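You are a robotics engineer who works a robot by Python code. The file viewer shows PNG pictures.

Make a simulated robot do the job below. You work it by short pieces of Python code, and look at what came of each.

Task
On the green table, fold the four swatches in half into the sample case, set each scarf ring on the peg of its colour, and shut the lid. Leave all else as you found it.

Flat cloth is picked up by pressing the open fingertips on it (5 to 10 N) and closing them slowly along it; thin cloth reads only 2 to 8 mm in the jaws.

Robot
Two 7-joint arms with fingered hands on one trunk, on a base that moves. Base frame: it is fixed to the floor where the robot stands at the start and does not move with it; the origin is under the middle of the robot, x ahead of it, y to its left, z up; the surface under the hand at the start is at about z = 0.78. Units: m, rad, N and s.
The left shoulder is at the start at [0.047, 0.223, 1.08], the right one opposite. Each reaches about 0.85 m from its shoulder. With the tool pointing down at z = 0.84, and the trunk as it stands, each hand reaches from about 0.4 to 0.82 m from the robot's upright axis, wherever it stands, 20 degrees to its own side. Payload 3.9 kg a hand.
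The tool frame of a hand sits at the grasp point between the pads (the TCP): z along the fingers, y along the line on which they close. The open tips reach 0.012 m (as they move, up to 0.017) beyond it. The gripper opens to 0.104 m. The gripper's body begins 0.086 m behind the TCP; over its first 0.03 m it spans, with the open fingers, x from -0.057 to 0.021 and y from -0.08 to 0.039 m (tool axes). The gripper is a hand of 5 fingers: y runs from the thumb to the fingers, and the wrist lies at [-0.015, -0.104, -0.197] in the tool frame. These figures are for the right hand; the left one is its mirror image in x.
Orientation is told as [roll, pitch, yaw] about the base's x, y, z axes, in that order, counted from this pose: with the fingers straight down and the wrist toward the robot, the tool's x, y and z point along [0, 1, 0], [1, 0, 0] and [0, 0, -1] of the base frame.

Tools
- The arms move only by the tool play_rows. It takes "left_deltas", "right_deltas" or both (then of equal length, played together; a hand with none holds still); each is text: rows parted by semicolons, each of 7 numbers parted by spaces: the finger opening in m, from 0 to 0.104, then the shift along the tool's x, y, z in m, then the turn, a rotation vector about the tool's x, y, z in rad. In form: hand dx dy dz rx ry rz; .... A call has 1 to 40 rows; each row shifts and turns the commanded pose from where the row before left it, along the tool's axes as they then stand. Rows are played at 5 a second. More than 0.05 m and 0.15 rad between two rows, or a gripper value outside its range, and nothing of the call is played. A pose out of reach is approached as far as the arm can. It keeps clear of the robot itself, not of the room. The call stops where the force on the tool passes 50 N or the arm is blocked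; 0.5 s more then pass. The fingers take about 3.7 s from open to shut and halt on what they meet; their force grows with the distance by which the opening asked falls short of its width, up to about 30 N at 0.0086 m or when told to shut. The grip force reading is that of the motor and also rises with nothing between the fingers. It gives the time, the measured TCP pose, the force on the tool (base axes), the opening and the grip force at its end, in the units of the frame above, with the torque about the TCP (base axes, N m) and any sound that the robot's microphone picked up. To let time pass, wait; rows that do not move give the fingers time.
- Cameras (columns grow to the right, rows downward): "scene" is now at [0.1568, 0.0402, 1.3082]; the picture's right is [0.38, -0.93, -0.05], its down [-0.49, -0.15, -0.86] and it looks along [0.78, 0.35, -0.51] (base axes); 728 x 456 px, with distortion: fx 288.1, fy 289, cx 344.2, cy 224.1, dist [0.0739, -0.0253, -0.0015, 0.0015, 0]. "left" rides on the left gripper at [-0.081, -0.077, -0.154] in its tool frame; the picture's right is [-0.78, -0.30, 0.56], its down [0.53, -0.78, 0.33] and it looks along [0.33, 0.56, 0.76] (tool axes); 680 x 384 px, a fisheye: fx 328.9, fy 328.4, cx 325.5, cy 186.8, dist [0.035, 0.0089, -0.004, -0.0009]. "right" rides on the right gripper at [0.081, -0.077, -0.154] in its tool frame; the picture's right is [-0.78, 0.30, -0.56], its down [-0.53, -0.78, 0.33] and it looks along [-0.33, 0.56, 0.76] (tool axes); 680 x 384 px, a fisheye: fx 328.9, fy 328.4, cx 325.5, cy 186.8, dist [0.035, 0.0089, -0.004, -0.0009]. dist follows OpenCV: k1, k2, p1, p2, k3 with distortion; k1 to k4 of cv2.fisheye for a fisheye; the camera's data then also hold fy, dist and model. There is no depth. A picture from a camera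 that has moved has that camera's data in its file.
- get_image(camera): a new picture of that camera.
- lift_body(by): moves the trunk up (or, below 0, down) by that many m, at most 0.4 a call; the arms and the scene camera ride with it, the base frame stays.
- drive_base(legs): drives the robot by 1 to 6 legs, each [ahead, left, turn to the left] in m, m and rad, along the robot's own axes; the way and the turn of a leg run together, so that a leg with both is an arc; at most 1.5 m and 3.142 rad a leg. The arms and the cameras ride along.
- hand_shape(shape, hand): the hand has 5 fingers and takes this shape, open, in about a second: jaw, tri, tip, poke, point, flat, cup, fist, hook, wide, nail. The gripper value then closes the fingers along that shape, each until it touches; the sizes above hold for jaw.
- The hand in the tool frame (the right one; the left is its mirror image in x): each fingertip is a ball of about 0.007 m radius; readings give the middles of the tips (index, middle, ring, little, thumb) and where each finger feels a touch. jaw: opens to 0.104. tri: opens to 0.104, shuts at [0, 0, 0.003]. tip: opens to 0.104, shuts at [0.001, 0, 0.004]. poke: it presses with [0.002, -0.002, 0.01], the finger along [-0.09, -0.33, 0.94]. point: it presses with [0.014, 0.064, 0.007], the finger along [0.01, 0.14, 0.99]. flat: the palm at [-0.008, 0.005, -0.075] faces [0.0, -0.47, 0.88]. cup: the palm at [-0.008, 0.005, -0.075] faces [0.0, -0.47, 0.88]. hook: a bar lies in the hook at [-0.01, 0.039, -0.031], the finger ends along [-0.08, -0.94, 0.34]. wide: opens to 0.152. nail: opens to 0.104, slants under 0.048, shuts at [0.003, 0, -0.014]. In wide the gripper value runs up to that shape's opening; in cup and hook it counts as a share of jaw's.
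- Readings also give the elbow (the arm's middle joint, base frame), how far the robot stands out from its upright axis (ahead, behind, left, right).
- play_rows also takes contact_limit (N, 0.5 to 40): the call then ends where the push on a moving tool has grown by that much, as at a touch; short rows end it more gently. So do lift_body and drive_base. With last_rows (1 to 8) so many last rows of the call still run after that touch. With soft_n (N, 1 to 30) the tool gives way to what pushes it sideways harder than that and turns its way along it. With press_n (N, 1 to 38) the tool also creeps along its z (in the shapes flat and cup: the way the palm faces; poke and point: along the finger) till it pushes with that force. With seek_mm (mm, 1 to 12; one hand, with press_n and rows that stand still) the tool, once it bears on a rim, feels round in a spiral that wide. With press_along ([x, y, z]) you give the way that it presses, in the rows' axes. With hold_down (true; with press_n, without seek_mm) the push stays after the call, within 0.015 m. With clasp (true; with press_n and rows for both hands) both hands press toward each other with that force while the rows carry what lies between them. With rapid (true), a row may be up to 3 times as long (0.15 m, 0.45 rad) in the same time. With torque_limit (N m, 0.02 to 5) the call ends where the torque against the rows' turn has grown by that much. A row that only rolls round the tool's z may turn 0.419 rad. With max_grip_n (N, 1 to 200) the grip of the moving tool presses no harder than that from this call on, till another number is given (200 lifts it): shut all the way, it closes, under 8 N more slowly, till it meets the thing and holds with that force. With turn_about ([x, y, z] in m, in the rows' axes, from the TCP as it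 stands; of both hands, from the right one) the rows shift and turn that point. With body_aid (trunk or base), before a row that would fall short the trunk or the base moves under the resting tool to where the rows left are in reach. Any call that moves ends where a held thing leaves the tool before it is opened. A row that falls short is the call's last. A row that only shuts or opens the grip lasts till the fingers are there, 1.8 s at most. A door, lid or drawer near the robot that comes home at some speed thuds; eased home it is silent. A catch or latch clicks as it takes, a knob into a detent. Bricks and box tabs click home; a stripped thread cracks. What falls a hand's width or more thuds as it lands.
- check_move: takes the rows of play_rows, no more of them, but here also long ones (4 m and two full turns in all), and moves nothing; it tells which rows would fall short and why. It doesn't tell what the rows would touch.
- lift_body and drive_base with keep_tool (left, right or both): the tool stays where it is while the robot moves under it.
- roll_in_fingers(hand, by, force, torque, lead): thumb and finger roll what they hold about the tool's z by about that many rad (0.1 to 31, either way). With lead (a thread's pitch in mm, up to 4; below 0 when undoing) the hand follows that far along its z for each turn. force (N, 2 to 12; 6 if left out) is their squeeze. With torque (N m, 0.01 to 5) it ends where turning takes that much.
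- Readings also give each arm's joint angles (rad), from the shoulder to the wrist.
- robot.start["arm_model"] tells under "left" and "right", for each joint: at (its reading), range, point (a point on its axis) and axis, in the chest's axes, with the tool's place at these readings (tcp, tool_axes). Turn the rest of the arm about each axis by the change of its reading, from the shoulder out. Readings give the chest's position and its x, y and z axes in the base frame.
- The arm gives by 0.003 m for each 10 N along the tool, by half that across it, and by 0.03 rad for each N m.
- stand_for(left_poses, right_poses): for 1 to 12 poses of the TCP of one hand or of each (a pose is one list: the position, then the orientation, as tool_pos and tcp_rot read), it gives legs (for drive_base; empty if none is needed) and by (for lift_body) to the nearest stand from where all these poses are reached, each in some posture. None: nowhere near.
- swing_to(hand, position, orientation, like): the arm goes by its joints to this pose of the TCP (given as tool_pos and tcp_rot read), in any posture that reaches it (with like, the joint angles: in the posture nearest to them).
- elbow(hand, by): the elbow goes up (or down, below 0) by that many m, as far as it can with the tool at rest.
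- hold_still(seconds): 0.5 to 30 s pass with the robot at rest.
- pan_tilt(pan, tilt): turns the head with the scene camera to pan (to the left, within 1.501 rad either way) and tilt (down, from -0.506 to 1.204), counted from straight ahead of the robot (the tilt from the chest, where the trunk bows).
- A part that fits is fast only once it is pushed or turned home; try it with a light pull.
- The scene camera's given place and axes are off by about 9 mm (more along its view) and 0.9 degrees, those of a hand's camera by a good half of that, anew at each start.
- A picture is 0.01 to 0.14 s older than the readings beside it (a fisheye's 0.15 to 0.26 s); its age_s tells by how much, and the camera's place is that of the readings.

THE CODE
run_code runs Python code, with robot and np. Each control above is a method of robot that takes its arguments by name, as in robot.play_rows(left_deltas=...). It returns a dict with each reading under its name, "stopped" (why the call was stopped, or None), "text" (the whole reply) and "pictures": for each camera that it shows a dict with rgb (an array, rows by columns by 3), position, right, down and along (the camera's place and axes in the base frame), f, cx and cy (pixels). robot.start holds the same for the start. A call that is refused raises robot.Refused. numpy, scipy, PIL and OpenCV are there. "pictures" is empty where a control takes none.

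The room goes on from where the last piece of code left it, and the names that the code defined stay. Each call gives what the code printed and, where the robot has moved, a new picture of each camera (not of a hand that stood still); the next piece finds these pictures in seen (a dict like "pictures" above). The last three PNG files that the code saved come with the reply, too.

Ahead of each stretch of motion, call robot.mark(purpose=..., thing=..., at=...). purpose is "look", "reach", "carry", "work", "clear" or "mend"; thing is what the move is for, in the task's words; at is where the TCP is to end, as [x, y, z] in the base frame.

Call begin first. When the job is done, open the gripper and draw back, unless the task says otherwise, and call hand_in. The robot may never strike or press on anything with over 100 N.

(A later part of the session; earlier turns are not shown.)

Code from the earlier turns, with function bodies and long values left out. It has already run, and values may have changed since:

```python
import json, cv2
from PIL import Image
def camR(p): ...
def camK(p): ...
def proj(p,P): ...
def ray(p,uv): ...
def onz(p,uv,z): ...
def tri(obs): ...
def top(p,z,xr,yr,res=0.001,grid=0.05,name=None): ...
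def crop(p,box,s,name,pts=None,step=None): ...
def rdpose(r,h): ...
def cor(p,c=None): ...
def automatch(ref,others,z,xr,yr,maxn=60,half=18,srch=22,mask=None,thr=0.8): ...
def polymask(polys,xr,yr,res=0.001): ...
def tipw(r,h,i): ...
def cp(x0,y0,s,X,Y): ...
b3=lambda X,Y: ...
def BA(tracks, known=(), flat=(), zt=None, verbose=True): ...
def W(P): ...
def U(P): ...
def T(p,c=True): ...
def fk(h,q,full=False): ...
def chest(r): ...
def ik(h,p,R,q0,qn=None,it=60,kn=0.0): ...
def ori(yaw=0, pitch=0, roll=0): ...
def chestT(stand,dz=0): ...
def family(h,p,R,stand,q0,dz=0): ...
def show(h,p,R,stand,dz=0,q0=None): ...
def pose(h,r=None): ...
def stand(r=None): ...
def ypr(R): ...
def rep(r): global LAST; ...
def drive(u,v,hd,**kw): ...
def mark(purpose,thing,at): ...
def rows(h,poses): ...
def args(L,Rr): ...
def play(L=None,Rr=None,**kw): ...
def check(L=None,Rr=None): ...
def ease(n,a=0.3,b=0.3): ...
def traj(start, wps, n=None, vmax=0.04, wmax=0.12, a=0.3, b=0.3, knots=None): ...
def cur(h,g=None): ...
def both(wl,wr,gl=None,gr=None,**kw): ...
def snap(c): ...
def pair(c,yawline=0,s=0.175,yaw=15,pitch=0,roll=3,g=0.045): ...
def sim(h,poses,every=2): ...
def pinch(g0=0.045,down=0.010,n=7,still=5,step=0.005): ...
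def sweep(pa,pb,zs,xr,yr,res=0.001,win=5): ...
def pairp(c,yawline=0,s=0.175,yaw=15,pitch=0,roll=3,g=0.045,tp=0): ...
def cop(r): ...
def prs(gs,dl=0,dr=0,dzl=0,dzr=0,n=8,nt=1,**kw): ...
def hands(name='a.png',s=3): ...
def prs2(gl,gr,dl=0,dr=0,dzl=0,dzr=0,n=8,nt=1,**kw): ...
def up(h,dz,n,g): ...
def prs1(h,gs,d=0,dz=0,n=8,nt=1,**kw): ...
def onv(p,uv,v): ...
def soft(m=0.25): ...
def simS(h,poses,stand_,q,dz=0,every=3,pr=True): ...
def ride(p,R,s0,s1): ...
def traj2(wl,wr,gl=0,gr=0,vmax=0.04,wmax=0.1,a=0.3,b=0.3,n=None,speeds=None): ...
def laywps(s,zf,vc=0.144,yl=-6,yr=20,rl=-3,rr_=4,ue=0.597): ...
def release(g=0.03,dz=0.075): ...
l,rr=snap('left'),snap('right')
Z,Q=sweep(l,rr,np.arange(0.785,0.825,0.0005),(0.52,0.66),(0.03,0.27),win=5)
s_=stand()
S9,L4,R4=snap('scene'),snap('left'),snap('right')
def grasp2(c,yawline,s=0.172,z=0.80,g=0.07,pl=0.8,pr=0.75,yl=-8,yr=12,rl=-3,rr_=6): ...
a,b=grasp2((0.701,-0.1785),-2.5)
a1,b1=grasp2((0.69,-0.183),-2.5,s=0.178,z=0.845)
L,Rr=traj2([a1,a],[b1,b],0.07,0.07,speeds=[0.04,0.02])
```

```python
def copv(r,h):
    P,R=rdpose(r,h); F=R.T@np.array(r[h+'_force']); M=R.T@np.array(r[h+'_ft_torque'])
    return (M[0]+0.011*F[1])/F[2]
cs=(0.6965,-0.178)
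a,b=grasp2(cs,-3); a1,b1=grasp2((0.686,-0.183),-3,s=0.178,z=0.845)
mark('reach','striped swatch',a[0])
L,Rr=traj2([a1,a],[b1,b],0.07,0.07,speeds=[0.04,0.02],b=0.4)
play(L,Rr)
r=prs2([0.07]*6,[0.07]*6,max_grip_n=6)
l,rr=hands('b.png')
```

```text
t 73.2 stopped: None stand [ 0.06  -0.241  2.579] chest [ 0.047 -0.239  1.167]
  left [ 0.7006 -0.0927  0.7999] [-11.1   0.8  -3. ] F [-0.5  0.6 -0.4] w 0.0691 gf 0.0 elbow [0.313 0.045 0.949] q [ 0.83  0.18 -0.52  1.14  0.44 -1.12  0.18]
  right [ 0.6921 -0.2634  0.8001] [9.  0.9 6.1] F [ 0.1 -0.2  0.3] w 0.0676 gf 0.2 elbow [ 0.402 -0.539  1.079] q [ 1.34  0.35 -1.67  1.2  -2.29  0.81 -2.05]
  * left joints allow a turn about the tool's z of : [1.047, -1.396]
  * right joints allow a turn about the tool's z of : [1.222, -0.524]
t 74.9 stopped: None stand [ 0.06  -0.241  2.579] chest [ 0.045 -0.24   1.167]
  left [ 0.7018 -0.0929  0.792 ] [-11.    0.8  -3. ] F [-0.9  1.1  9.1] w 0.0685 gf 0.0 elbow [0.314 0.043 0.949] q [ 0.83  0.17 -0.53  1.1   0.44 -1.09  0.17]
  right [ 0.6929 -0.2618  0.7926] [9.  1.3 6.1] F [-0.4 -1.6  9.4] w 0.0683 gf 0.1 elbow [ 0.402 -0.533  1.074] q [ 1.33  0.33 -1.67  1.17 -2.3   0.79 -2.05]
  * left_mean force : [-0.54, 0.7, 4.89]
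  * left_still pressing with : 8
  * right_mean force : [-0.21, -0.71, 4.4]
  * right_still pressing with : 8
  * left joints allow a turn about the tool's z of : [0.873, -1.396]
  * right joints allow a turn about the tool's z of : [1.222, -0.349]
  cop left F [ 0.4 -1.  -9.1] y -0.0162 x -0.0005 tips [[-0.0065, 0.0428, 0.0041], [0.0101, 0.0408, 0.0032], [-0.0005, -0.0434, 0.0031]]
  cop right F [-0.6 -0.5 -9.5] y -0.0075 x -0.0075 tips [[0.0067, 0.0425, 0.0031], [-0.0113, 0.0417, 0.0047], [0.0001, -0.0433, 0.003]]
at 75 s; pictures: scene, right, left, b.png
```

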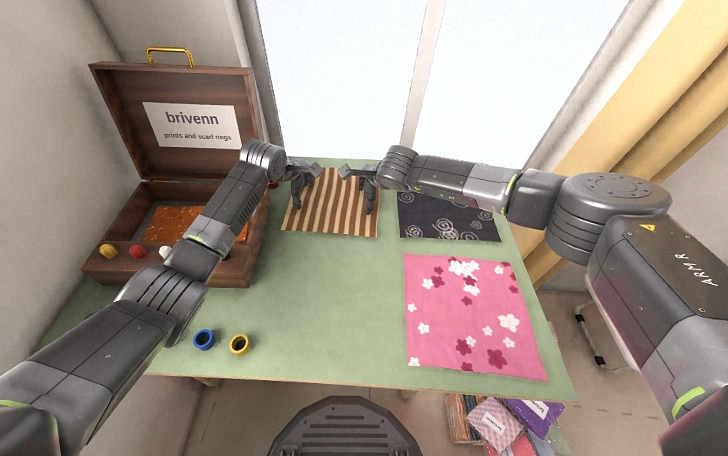

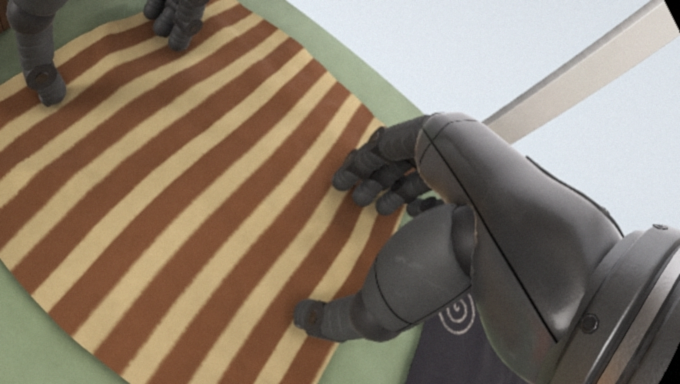

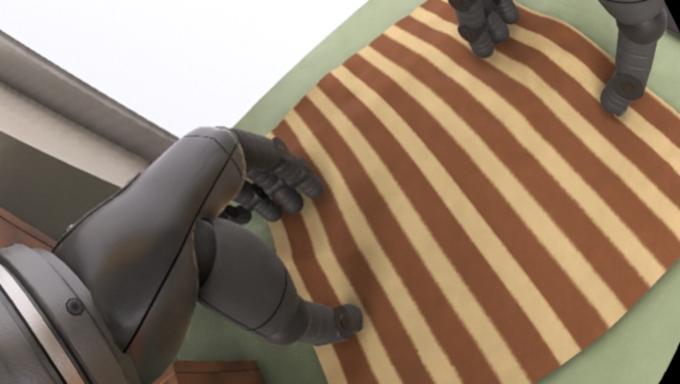

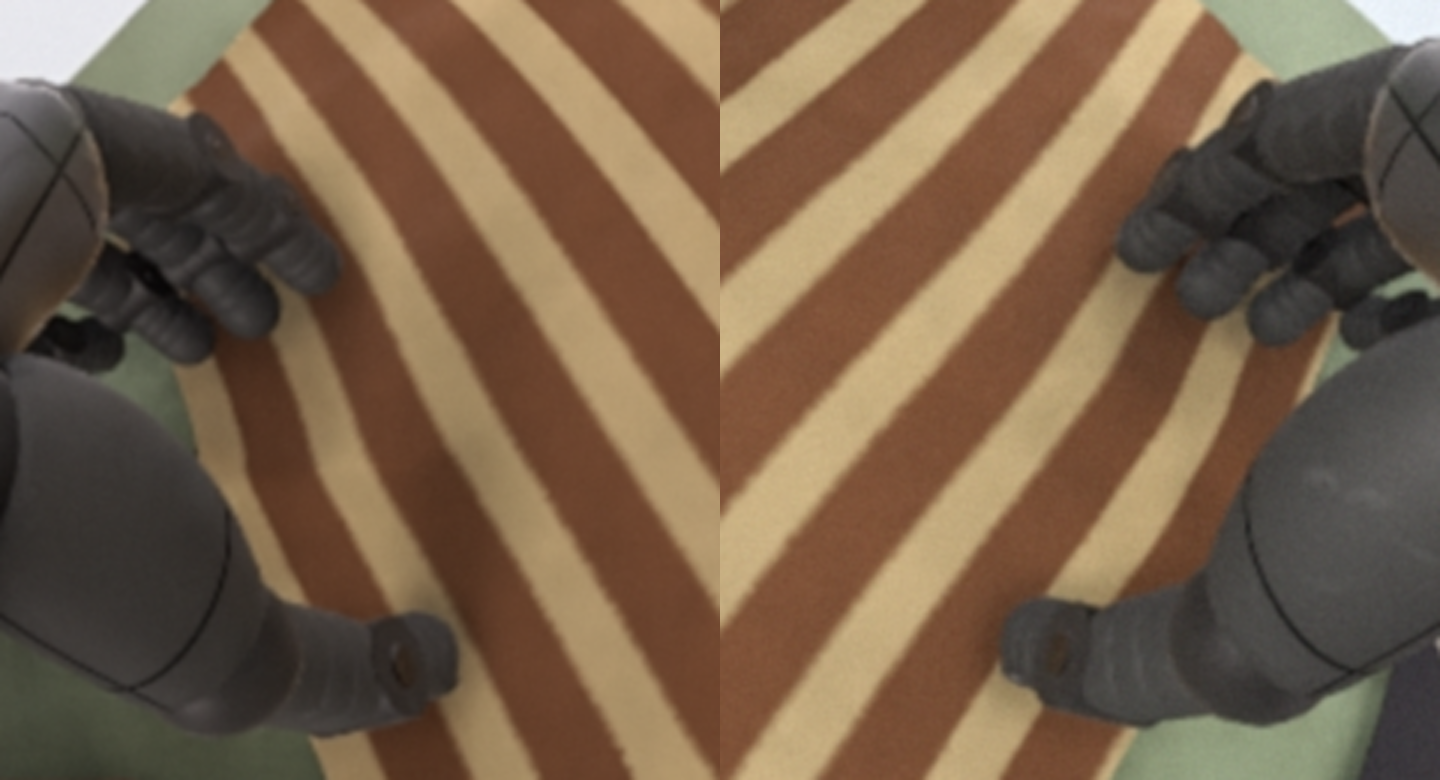

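```python
mark('work','striped swatch',(0.7006,-0.0927,0.792))
gs=[0.063,0.058,0.053,0.048,0.043,0.038,0.033,0.028,0.023]
r=prs2(gs,gs,dl=0.2,dr=0.4,nt=9,max_grip_n=6)
l,rr=hands('b.png')
```

```text
t 77.4 stopped: None stand [ 0.06  -0.241  2.579] chest [ 0.046 -0.239  1.167]
  left [ 0.7015 -0.0936  0.7925] [-11.1   0.8  -3. ] F [-2.4  0.2  8.1] w 0.0454 gf 6.4 elbow [0.314 0.043 0.949] q [ 0.83  0.17 -0.53  1.11  0.44 -1.1   0.17]
  right [ 0.6948 -0.2609  0.7925] [9.1 1.6 6.2] F [3.1 0.6 6.7] w 0.0385 gf 6.3 elbow [ 0.402 -0.533  1.073] q [ 1.33  0.33 -1.67  1.17 -2.3   0.78 -2.05]
  * left_still pressing with : 8
  * right_still pressing with : 8
  * left joints allow a turn about the tool's z of : [0.873, -1.396]
  * right joints allow a turn about the tool's z of : [1.222, -0.349]
  cop left F [-0.7 -2.3 -8.1] y 0.0001 x -0.0053 tips [[-0.0054, 0.0276, 0.0038], [0.0109, 0.0318, 0.0044], [0.0002, -0.0318, 0.004]]
  cop right F [ 0.8  3.3 -6.6] y 0.0283 x -0.0075 tips [[0.0056, 0.0239, 0.0039], [-0.0111, 0.0297, 0.0041], [0.001, -0.0213, 0.0023]]
at 77 s; pictures: scene, right, left, b.png
```

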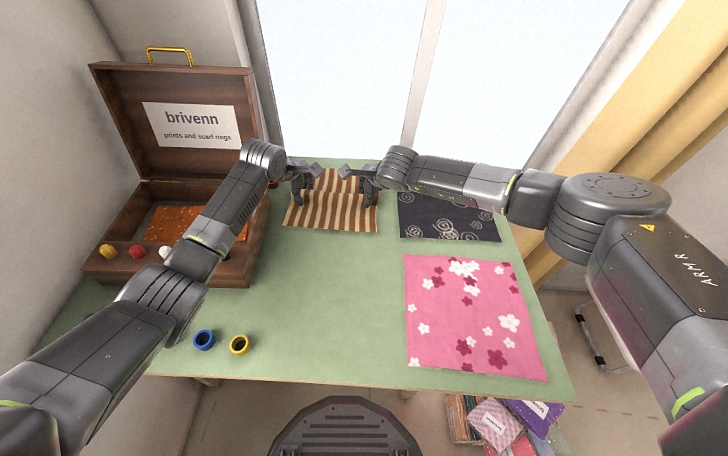

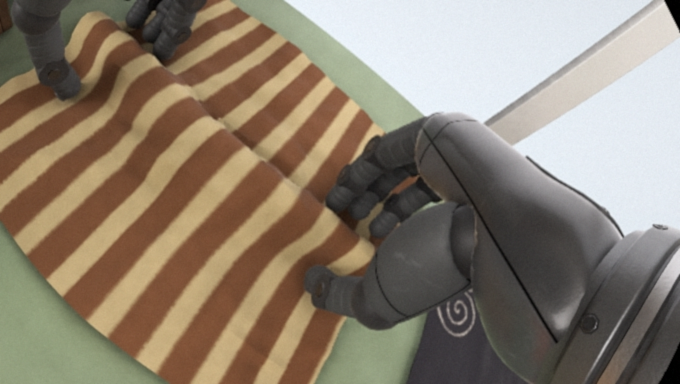

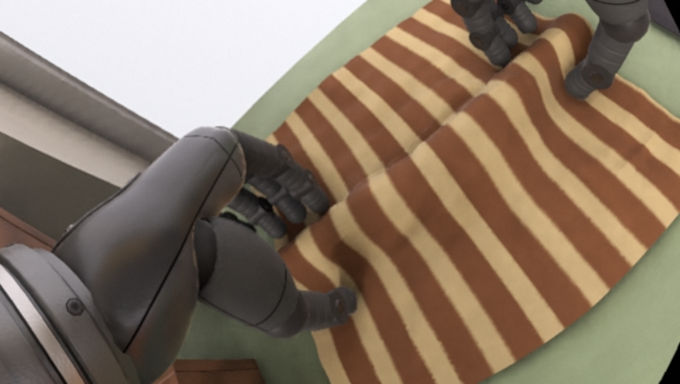

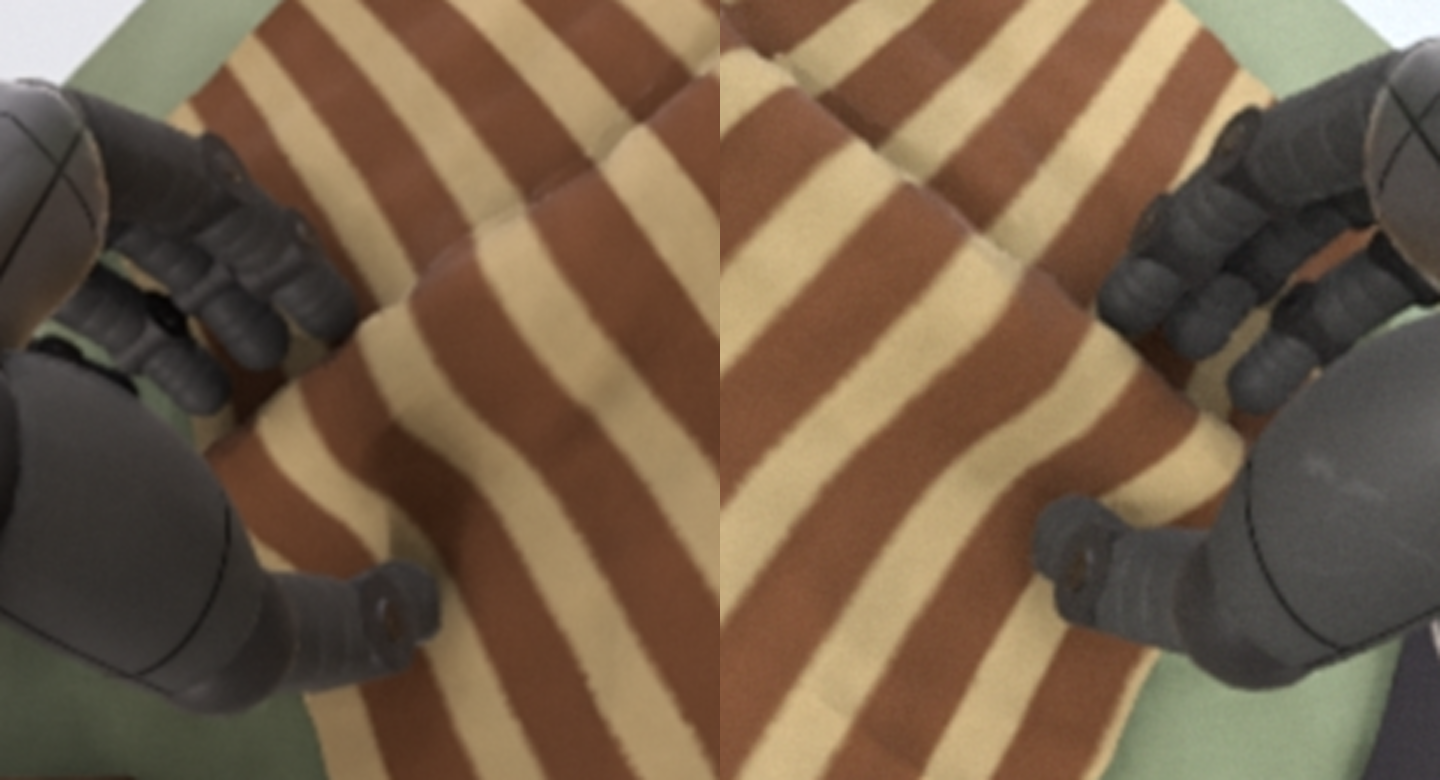

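```python
r=prs2([0.0]*7,[0.0]*7,dl=1.0,dr=1.8,nt=4,max_grip_n=7,n=7)
l,rr=hands('b.png')
```

```text
t 79.3 stopped: None stand [ 0.06  -0.241  2.579] chest [ 0.045 -0.239  1.167]
  left [ 0.7006 -0.0932  0.7919] [-10.9   1.9  -3.1] F [-5.3  1.1  9.4] w 0.0226 gf 6.6 elbow [0.31  0.045 0.946] q [ 0.82  0.18 -0.52  1.13  0.43 -1.08  0.18]
  right [ 0.695  -0.2605  0.7926] [9.1 3.6 6. ] F [4.9 1.1 7.6] w 0.0213 gf 7.3 elbow [ 0.4   -0.536  1.071] q [ 1.32  0.34 -1.68  1.19 -2.37  0.78 -1.99]
  * left_mean force : [-4.01, 0.17, 8.26]
  * left_still pressing with : 7
  * right_mean force : [4.35, 1.83, 7.92]
  * right_still pressing with : 7
  * left joints allow a turn about the tool's z of : [1.047, -1.396]
  * right joints allow a turn about the tool's z of : [1.396, -0.349]
  cop left F [-0.4 -5.1 -9.6] y -0.0078 x -0.0038 tips [[-0.0055, 0.0159, 0.0036], [0.0106, 0.0184, 0.0026], [-0.001, -0.0152, 0.0027]]
  cop right F [ 1.1  5.5 -7.2] y 0.0269 x -0.0099 tips [[0.0059, 0.013, 0.0036], [-0.0112, 0.0216, 0.0048], [0.0011, -0.0101, 0.0012]]
at 79 s; pictures: scene, right, left, b.png
```

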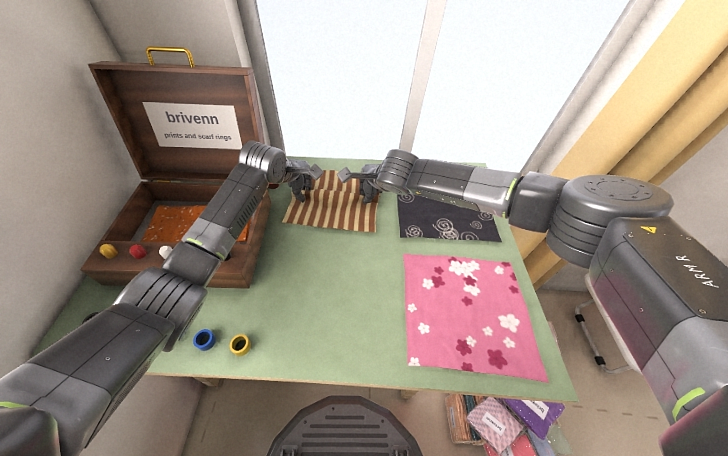

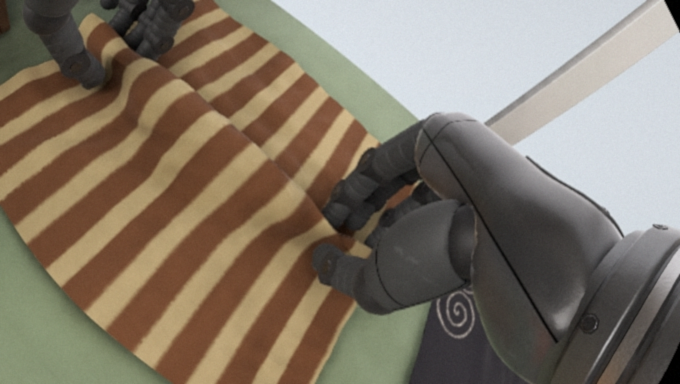

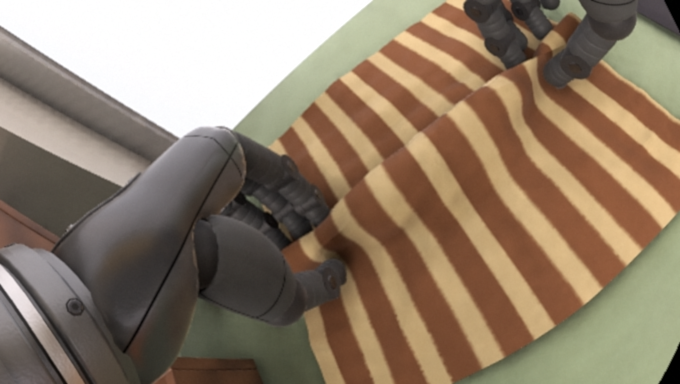

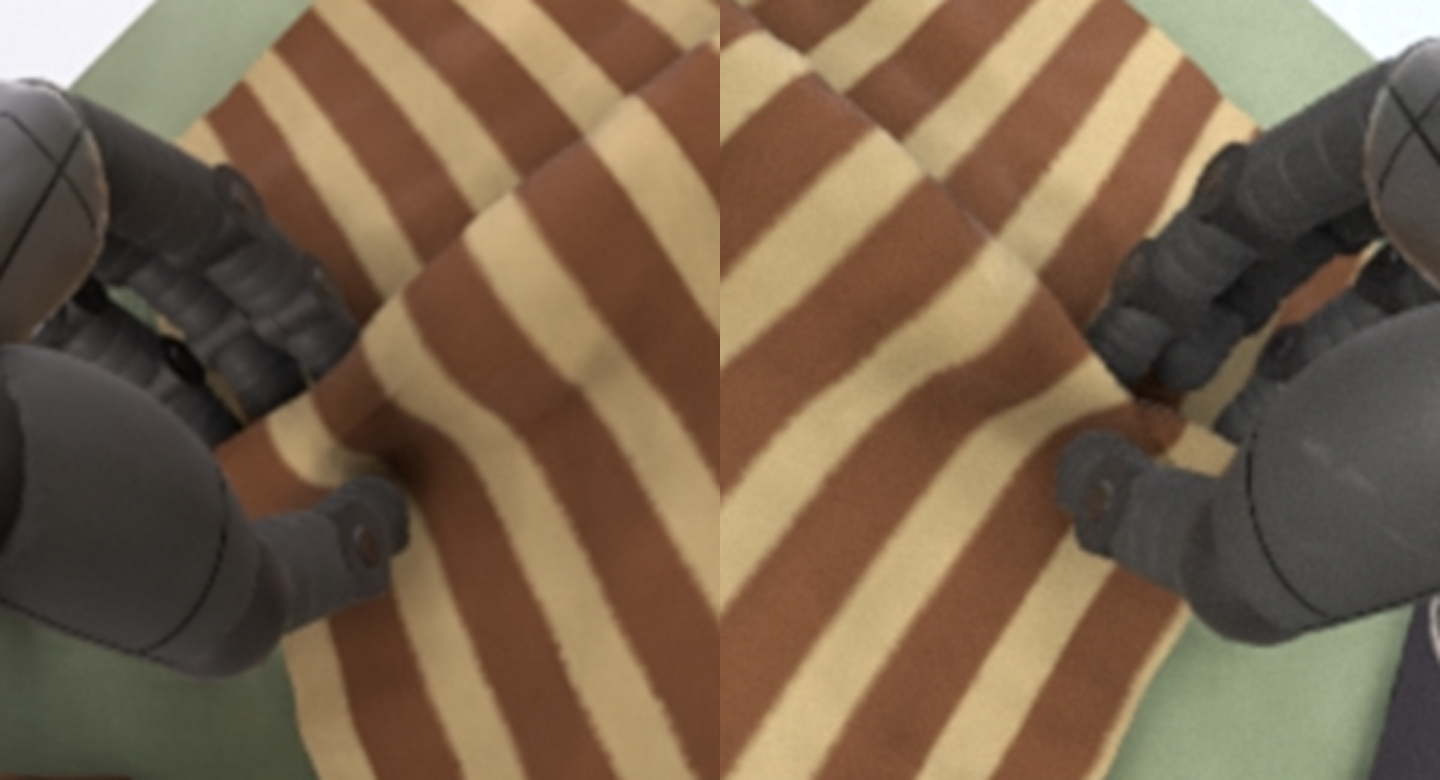

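```python
def cross(l,rr,name='a.png'):
    a=cv2.resize(rr['rgb'][0:130,30:210],None,fx=4,fy=4,interpolation=cv2.INTER_CUBIC); b=cv2.resize(l['rgb'][0:130,460:640],None,fx=4,fy=4,interpolation=cv2.INTER_CUBIC)
    Image.fromarray(np.clip(np.hstack([a,b])*1.3,0,255).astype(np.uint8)).save(name)
cross(l,rr)
Image.fromarray(np.hstack([top(T(p),0.787,(0.54,0.86),(-0.34,0.0),res=0.0007) for p in(l,rr)])).save('b.png')
```

```text
at 79 s; pictures: a.png, b.png
```

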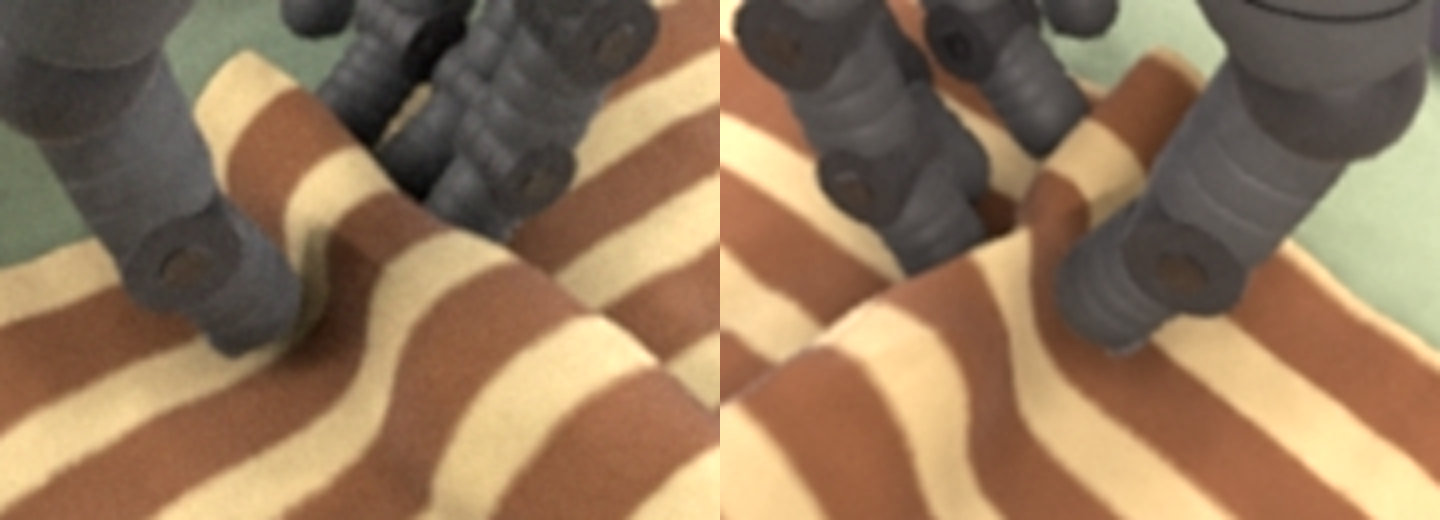

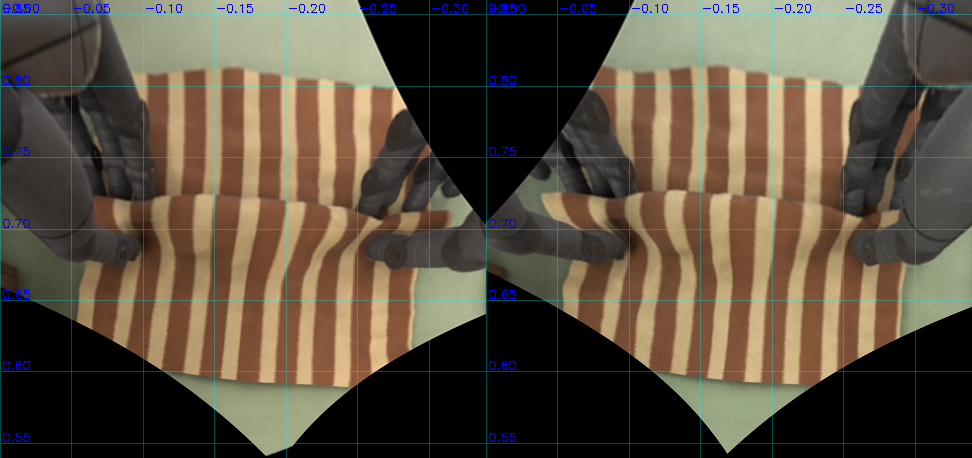

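```python
r=prs2([0.0]*7,[0.0]*7,dl=0.5,dr=3.0,nt=2,max_grip_n=8,n=4)
l,rr=hands('b.png'); cross(l,rr)
```

```text
t 82.0 stopped: None stand [ 0.06  -0.241  2.579] chest [ 0.047 -0.24   1.167]
  left [ 0.7026 -0.0936  0.791 ] [-11.1   2.7  -3.1] F [ 2.  -0.8  4.4] w 0.0139 gf 7.9 elbow [0.308 0.045 0.944] q [ 0.81  0.18 -0.52  1.14  0.43 -1.07  0.18]
  right [ 0.694  -0.2608  0.7917] [8.7 6.3 6.1] F [2.9 0.6 4.7] w 0.0147 gf 8.1 elbow [ 0.397 -0.544  1.066] q [ 1.3   0.36 -1.67  1.24 -2.48  0.78 -1.91]
  * left_mean force : [2.15, -0.33, 4.65]
  * left_still pressing with : 4
  * right_mean force : [2.67, 1.08, 4.71]
  * right_still pressing with : 4
  * left joints allow a turn about the tool's z of : [1.047, -1.571]
  * right joints allow a turn about the tool's z of : [1.396, -0.349]
  cop left F [-0.6  2.3 -4.3] y 0.0263 x 0.0012 tips [[-0.0066, 0.0104, 0.0023], [0.0108, 0.0134, 0.0028], [-0.0012, -0.0052, -0.0003]]
  cop right F [ 0.6  3.4 -4.3] y 0.0208 x -0.0116 tips [[0.0061, 0.0095, 0.002], [-0.0106, 0.0152, 0.0044], [0.0015, -0.0061, -0.0006]]
at 82 s; pictures: scene, right, left, b.png, a.png
```

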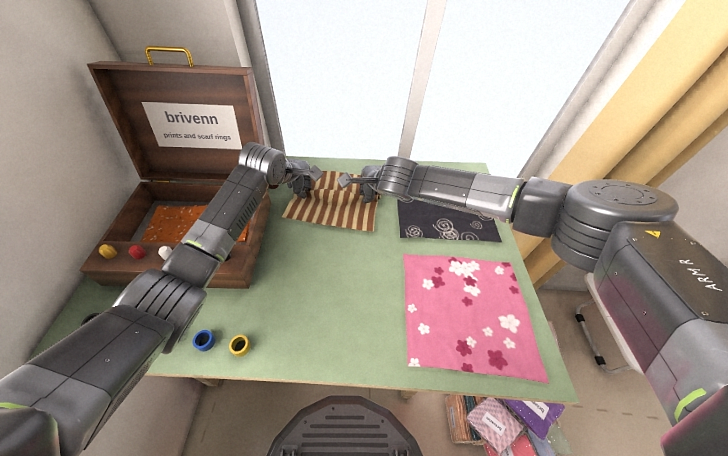

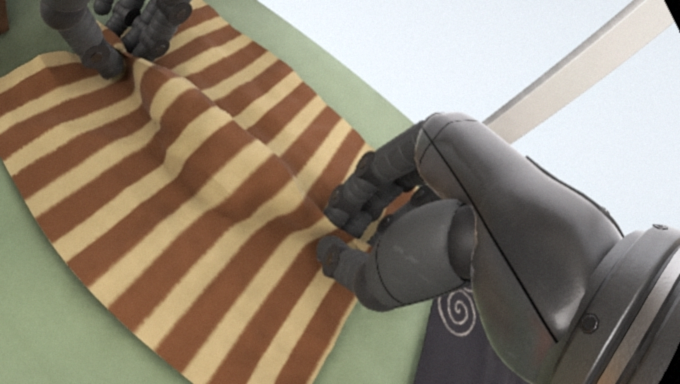

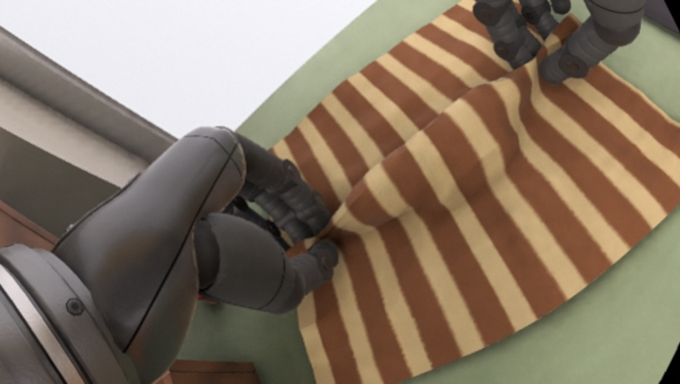

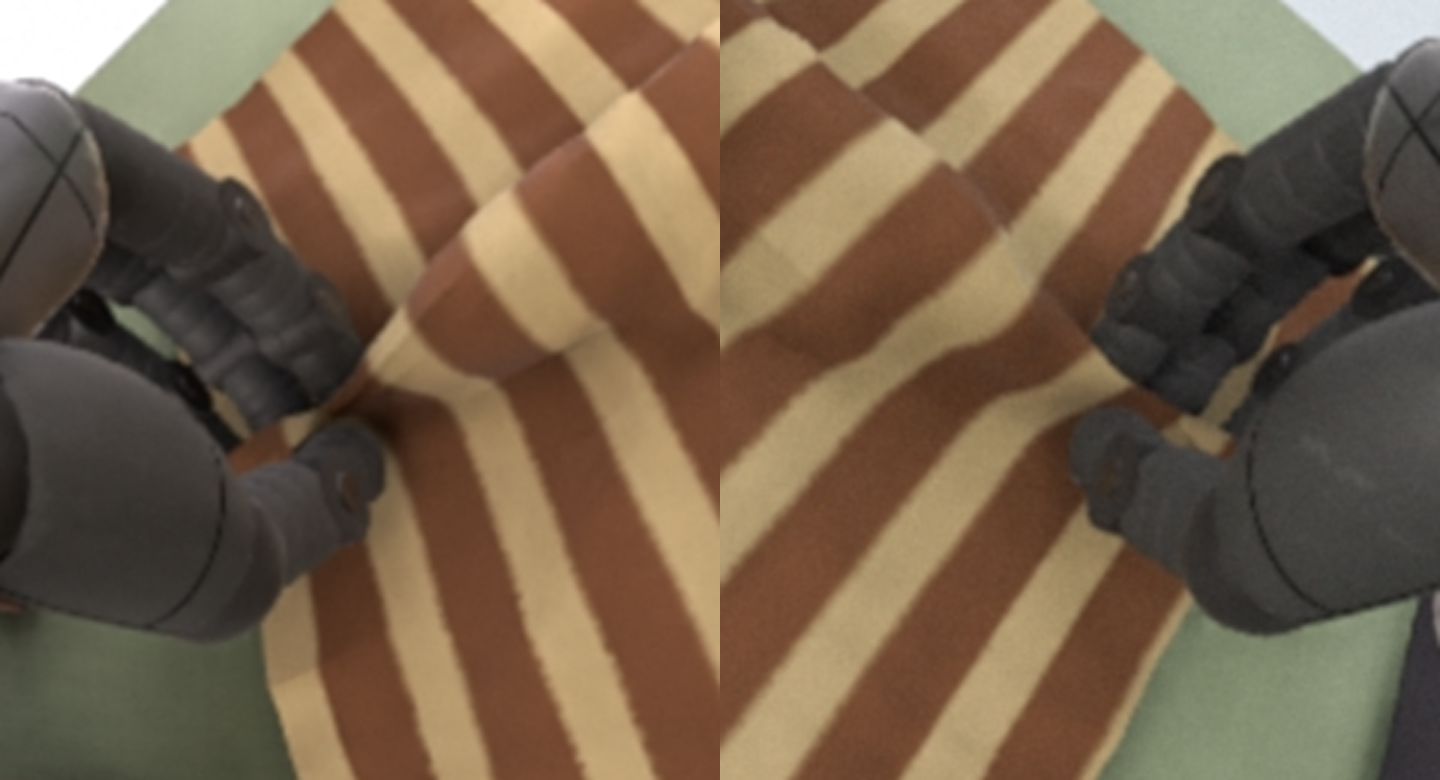

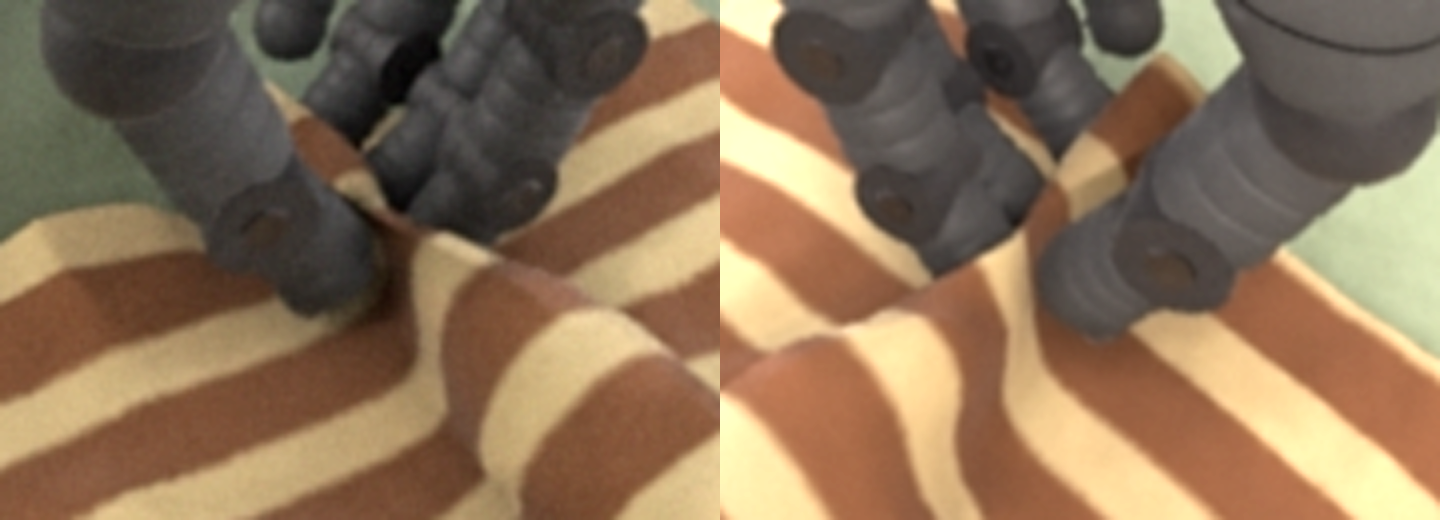

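```python
def lift2(dzs,du,pit,n,ds=0.002,**kw):
    (pl,Ql),(pr,Qr)=pose('left'),pose('right'); yl,yr=ypr(Ql),ypr(Qr); e=(pl-pr); e[2]=0; e/=np.linalg.norm(e); z0=(pl[2]+pr[2])/2
    wl=[];wr=[]
    for dz,d,p in zip(dzs,du,pit):
        wl.append((np.array([pl[0]+d,pl[1],z0+dz])-e*ds/2,ori(yl[0],p,yl[2]),0)); wr.append((np.array([pr[0]+d,pr[1],z0+dz])+e*ds/2,ori(yr[0],p,yr[2]),0))
    return traj2(wl,wr,n=n,**kw)
mark('work','striped swatch',(0.70,-0.094,0.84))
L,Rr=lift2([0.045],[0],[4],n=7,a=0.6,b=0.2)
r=play(L,Rr,max_grip_n=11); cop(r)
l,rr=hands('b.png'); cross(l,rr)
```

```text
t 84.0 stopped: None stand [ 0.06  -0.241  2.579] chest [ 0.047 -0.239  1.166]
  left [ 0.701  -0.0938  0.8333] [-11.1   3.6  -2.8] F [-0.6 -0.2 -0.3] w 0.0063 gf 11.2 elbow [0.315 0.062 0.956] q [ 0.86  0.23 -0.58  1.25  0.47 -1.15  0.25]
  right [ 0.6922 -0.2609  0.8325] [8.3 3.8 5.8] F [-0.1 -0.2 -0.2] w 0.0063 gf 10.7 elbow [ 0.403 -0.549  1.091] q [ 1.38  0.38 -1.66  1.3  -2.35  0.87 -1.97]
  * left joints allow a turn about the tool's z of : [1.222, -1.571]
  * right joints allow a turn about the tool's z of : [1.396, -0.524]
  cop left F [-0.3 -0.6  0.3] y None x None tips [[-0.0067, 0.0119, 0.0041], [0.0115, 0.01, 0.0051], [-0.0013, -0.0044, 0.0019]]
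  cop right F [-0.2 -0.2  0.2] y None x None tips [[0.0063, 0.0085, 0.0043], [-0.0108, 0.0095, 0.0042], [0.0009, -0.0046, 0.0009]]
at 84 s; pictures: scene, right, left, b.png, a.png
```

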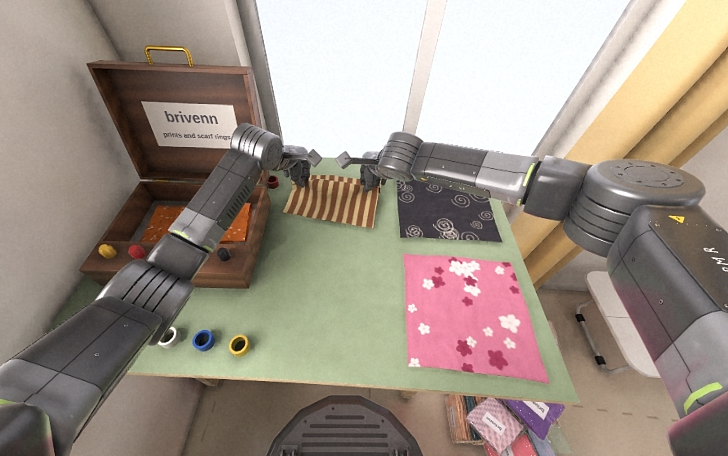

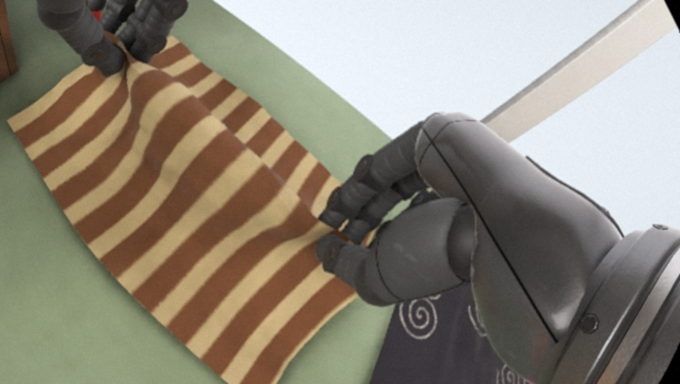

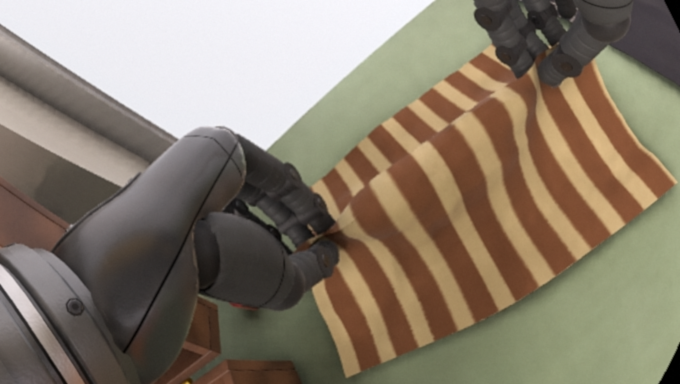

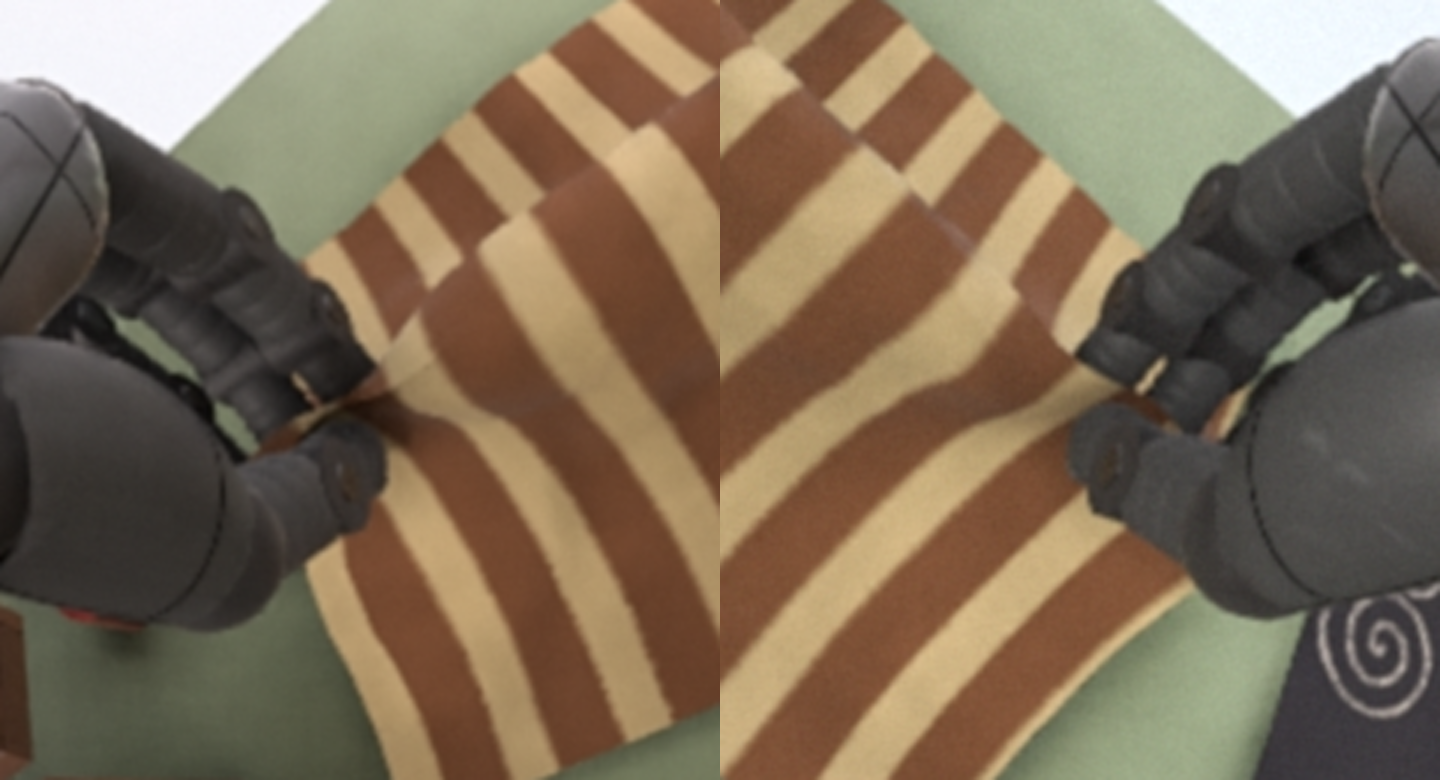

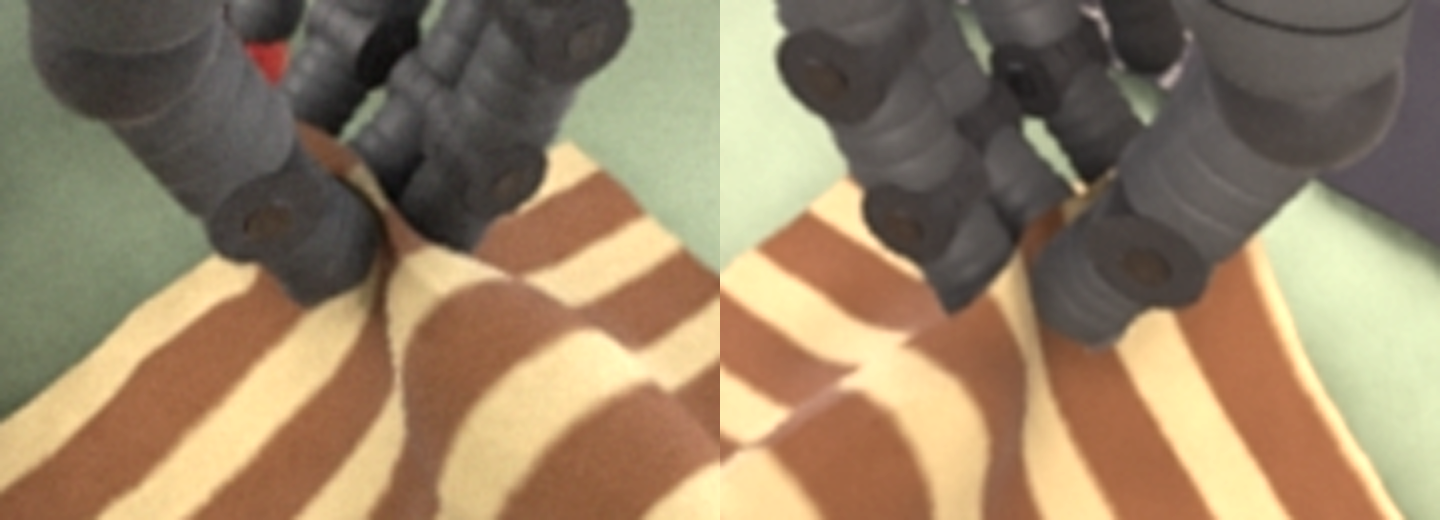

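```python
mark('carry','striped swatch',(0.59,0.229,0.81))
L,Rr=lift2([0.07,0.135,0.165],[0,-0.06,-0.175],[6,12,18],n=None,ds=0.0,speeds=[0.02,0.028,0.03],a=0.2,b=0.3); print(len(L))
check(L,Rr); sim('left',L,4)
r=play(L,Rr)
```

```text
15
every row is in reach
left fingertips at the last pose, as now bent (base frame): [[0.546, 0.002, 0.997], [0.545, 0.019, 0.996], [0.54, 0.035, 0.997], [0.538, 0.051, 1.009], [0.53, 0.007, 0.995]]
right fingertips at the last pose, as now bent (base frame): [[0.565, -0.149, 0.999], [0.571, -0.165, 0.996], [0.572, -0.183, 0.997], [0.576, -0.199, 1.007], [0.554, -0.159, 0.996]]
   left 0 [ 0.701 -0.094  0.836] elbow [0.317 0.061 0.957] [ 0.86  0.23 -0.58  1.24  0.47 -1.15  0.24] 0.0
   left 4 [ 0.701 -0.094  0.899] elbow [0.327 0.068 0.972] [ 0.92  0.25 -0.55  1.35  0.49 -1.27  0.27] 0.0
   left 8 [ 0.631 -0.094  0.973] elbow [0.3   0.102 0.957] [ 0.83  0.36 -0.5   1.81  0.47 -1.46  0.41] 0.0
   left 12 [ 0.54  -0.094  0.997] elbow [0.26  0.128 0.935] [ 0.68  0.45 -0.45  2.22  0.44 -1.6   0.53] 0.0001
   left 14 [ 0.526 -0.094  0.998] elbow [0.253 0.131 0.932] [ 0.66  0.46 -0.45  2.28  0.43 -1.62  0.55] 0.0
t 87.5 stopped: None stand [ 0.06  -0.241  2.579] chest [ 0.046 -0.239  1.167]
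  left [ 0.5256 -0.0937  0.9975] [-10.6  17.9  -3.3] F [-0.3 -0.  -0.7] w 0.0061 gf 10.8 elbow [0.252 0.13  0.932] q [ 0.65  0.46 -0.45  2.28  0.43 -1.63  0.56]
  right [ 0.5179 -0.2619  0.9985] [ 8.3 17.6  6. ] F [-0.   0.5 -0.2] w 0.0063 gf 10.9 elbow [ 0.38  -0.623  1.156] q [ 1.58  0.63 -1.58  2.26 -2.57  1.46 -1.52]
  * left joints allow a turn about the tool's z of : [4.014, -0.524]
  * right joints allow a turn about the tool's z of : [5.061, -1.047]
at 88 s; pictures: scene, right, left
```

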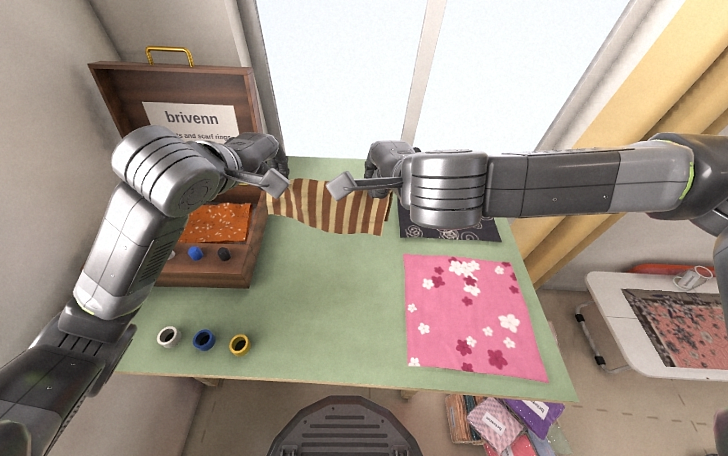

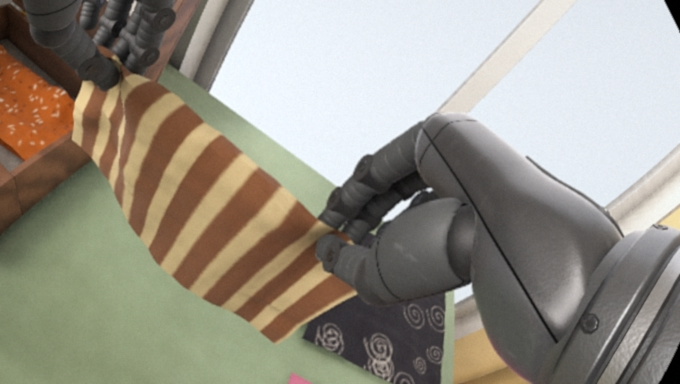

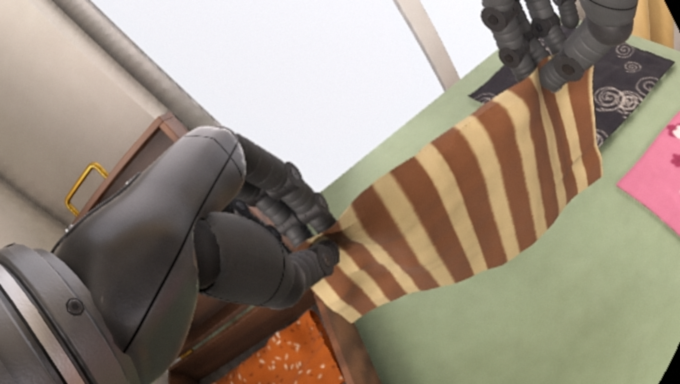

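```python
S10,l,rr=snap('scene'),snap('left'),snap('right')
print(tri([(T(S10),(267,212)),(T(l),(355,322)),(T(rr),(72,139))]))
print(tri([(T(S10),(381,236)),(T(l),(601,177)),(T(rr),(275,342))]))
print(tri([(T(S10),(340,234)),(T(l),(503,263))]))
s_=stand(); drive(s_[0],s_[1],20)
```

```text
(array([ 0.5293, -0.0581,  0.911 ]), [0.0036, 0.0026, 0.0011])
(array([ 0.504 , -0.2895,  0.8836]), [0.0003, 0.0008, 0.0005])
(array([ 0.5426, -0.1959,  0.8227]), [0.0091, 0.0091])
t 89.8 stopped: None stand [ 0.064 -0.239 20.226] chest [ 0.047 -0.244  1.167]
  left [0.4606 0.0395 0.9973] [ 6.9 18.3 -3.2] F [-0.4 -0.3 -0.6] w 0.0061 gf 11.4 elbow [0.131 0.171 0.931] q [ 0.65  0.46 -0.45  2.29  0.42 -1.62  0.56]
  right [ 0.5038 -0.1232  0.9986] [25.9 17.6  6. ] F [-0.2  0.4 -0.2] w 0.005 gf 11.1 elbow [ 0.481 -0.509  1.156] q [ 1.58  0.62 -1.58  2.26 -2.57  1.46 -1.52]
at 90 s; pictures: scene, right, left
```

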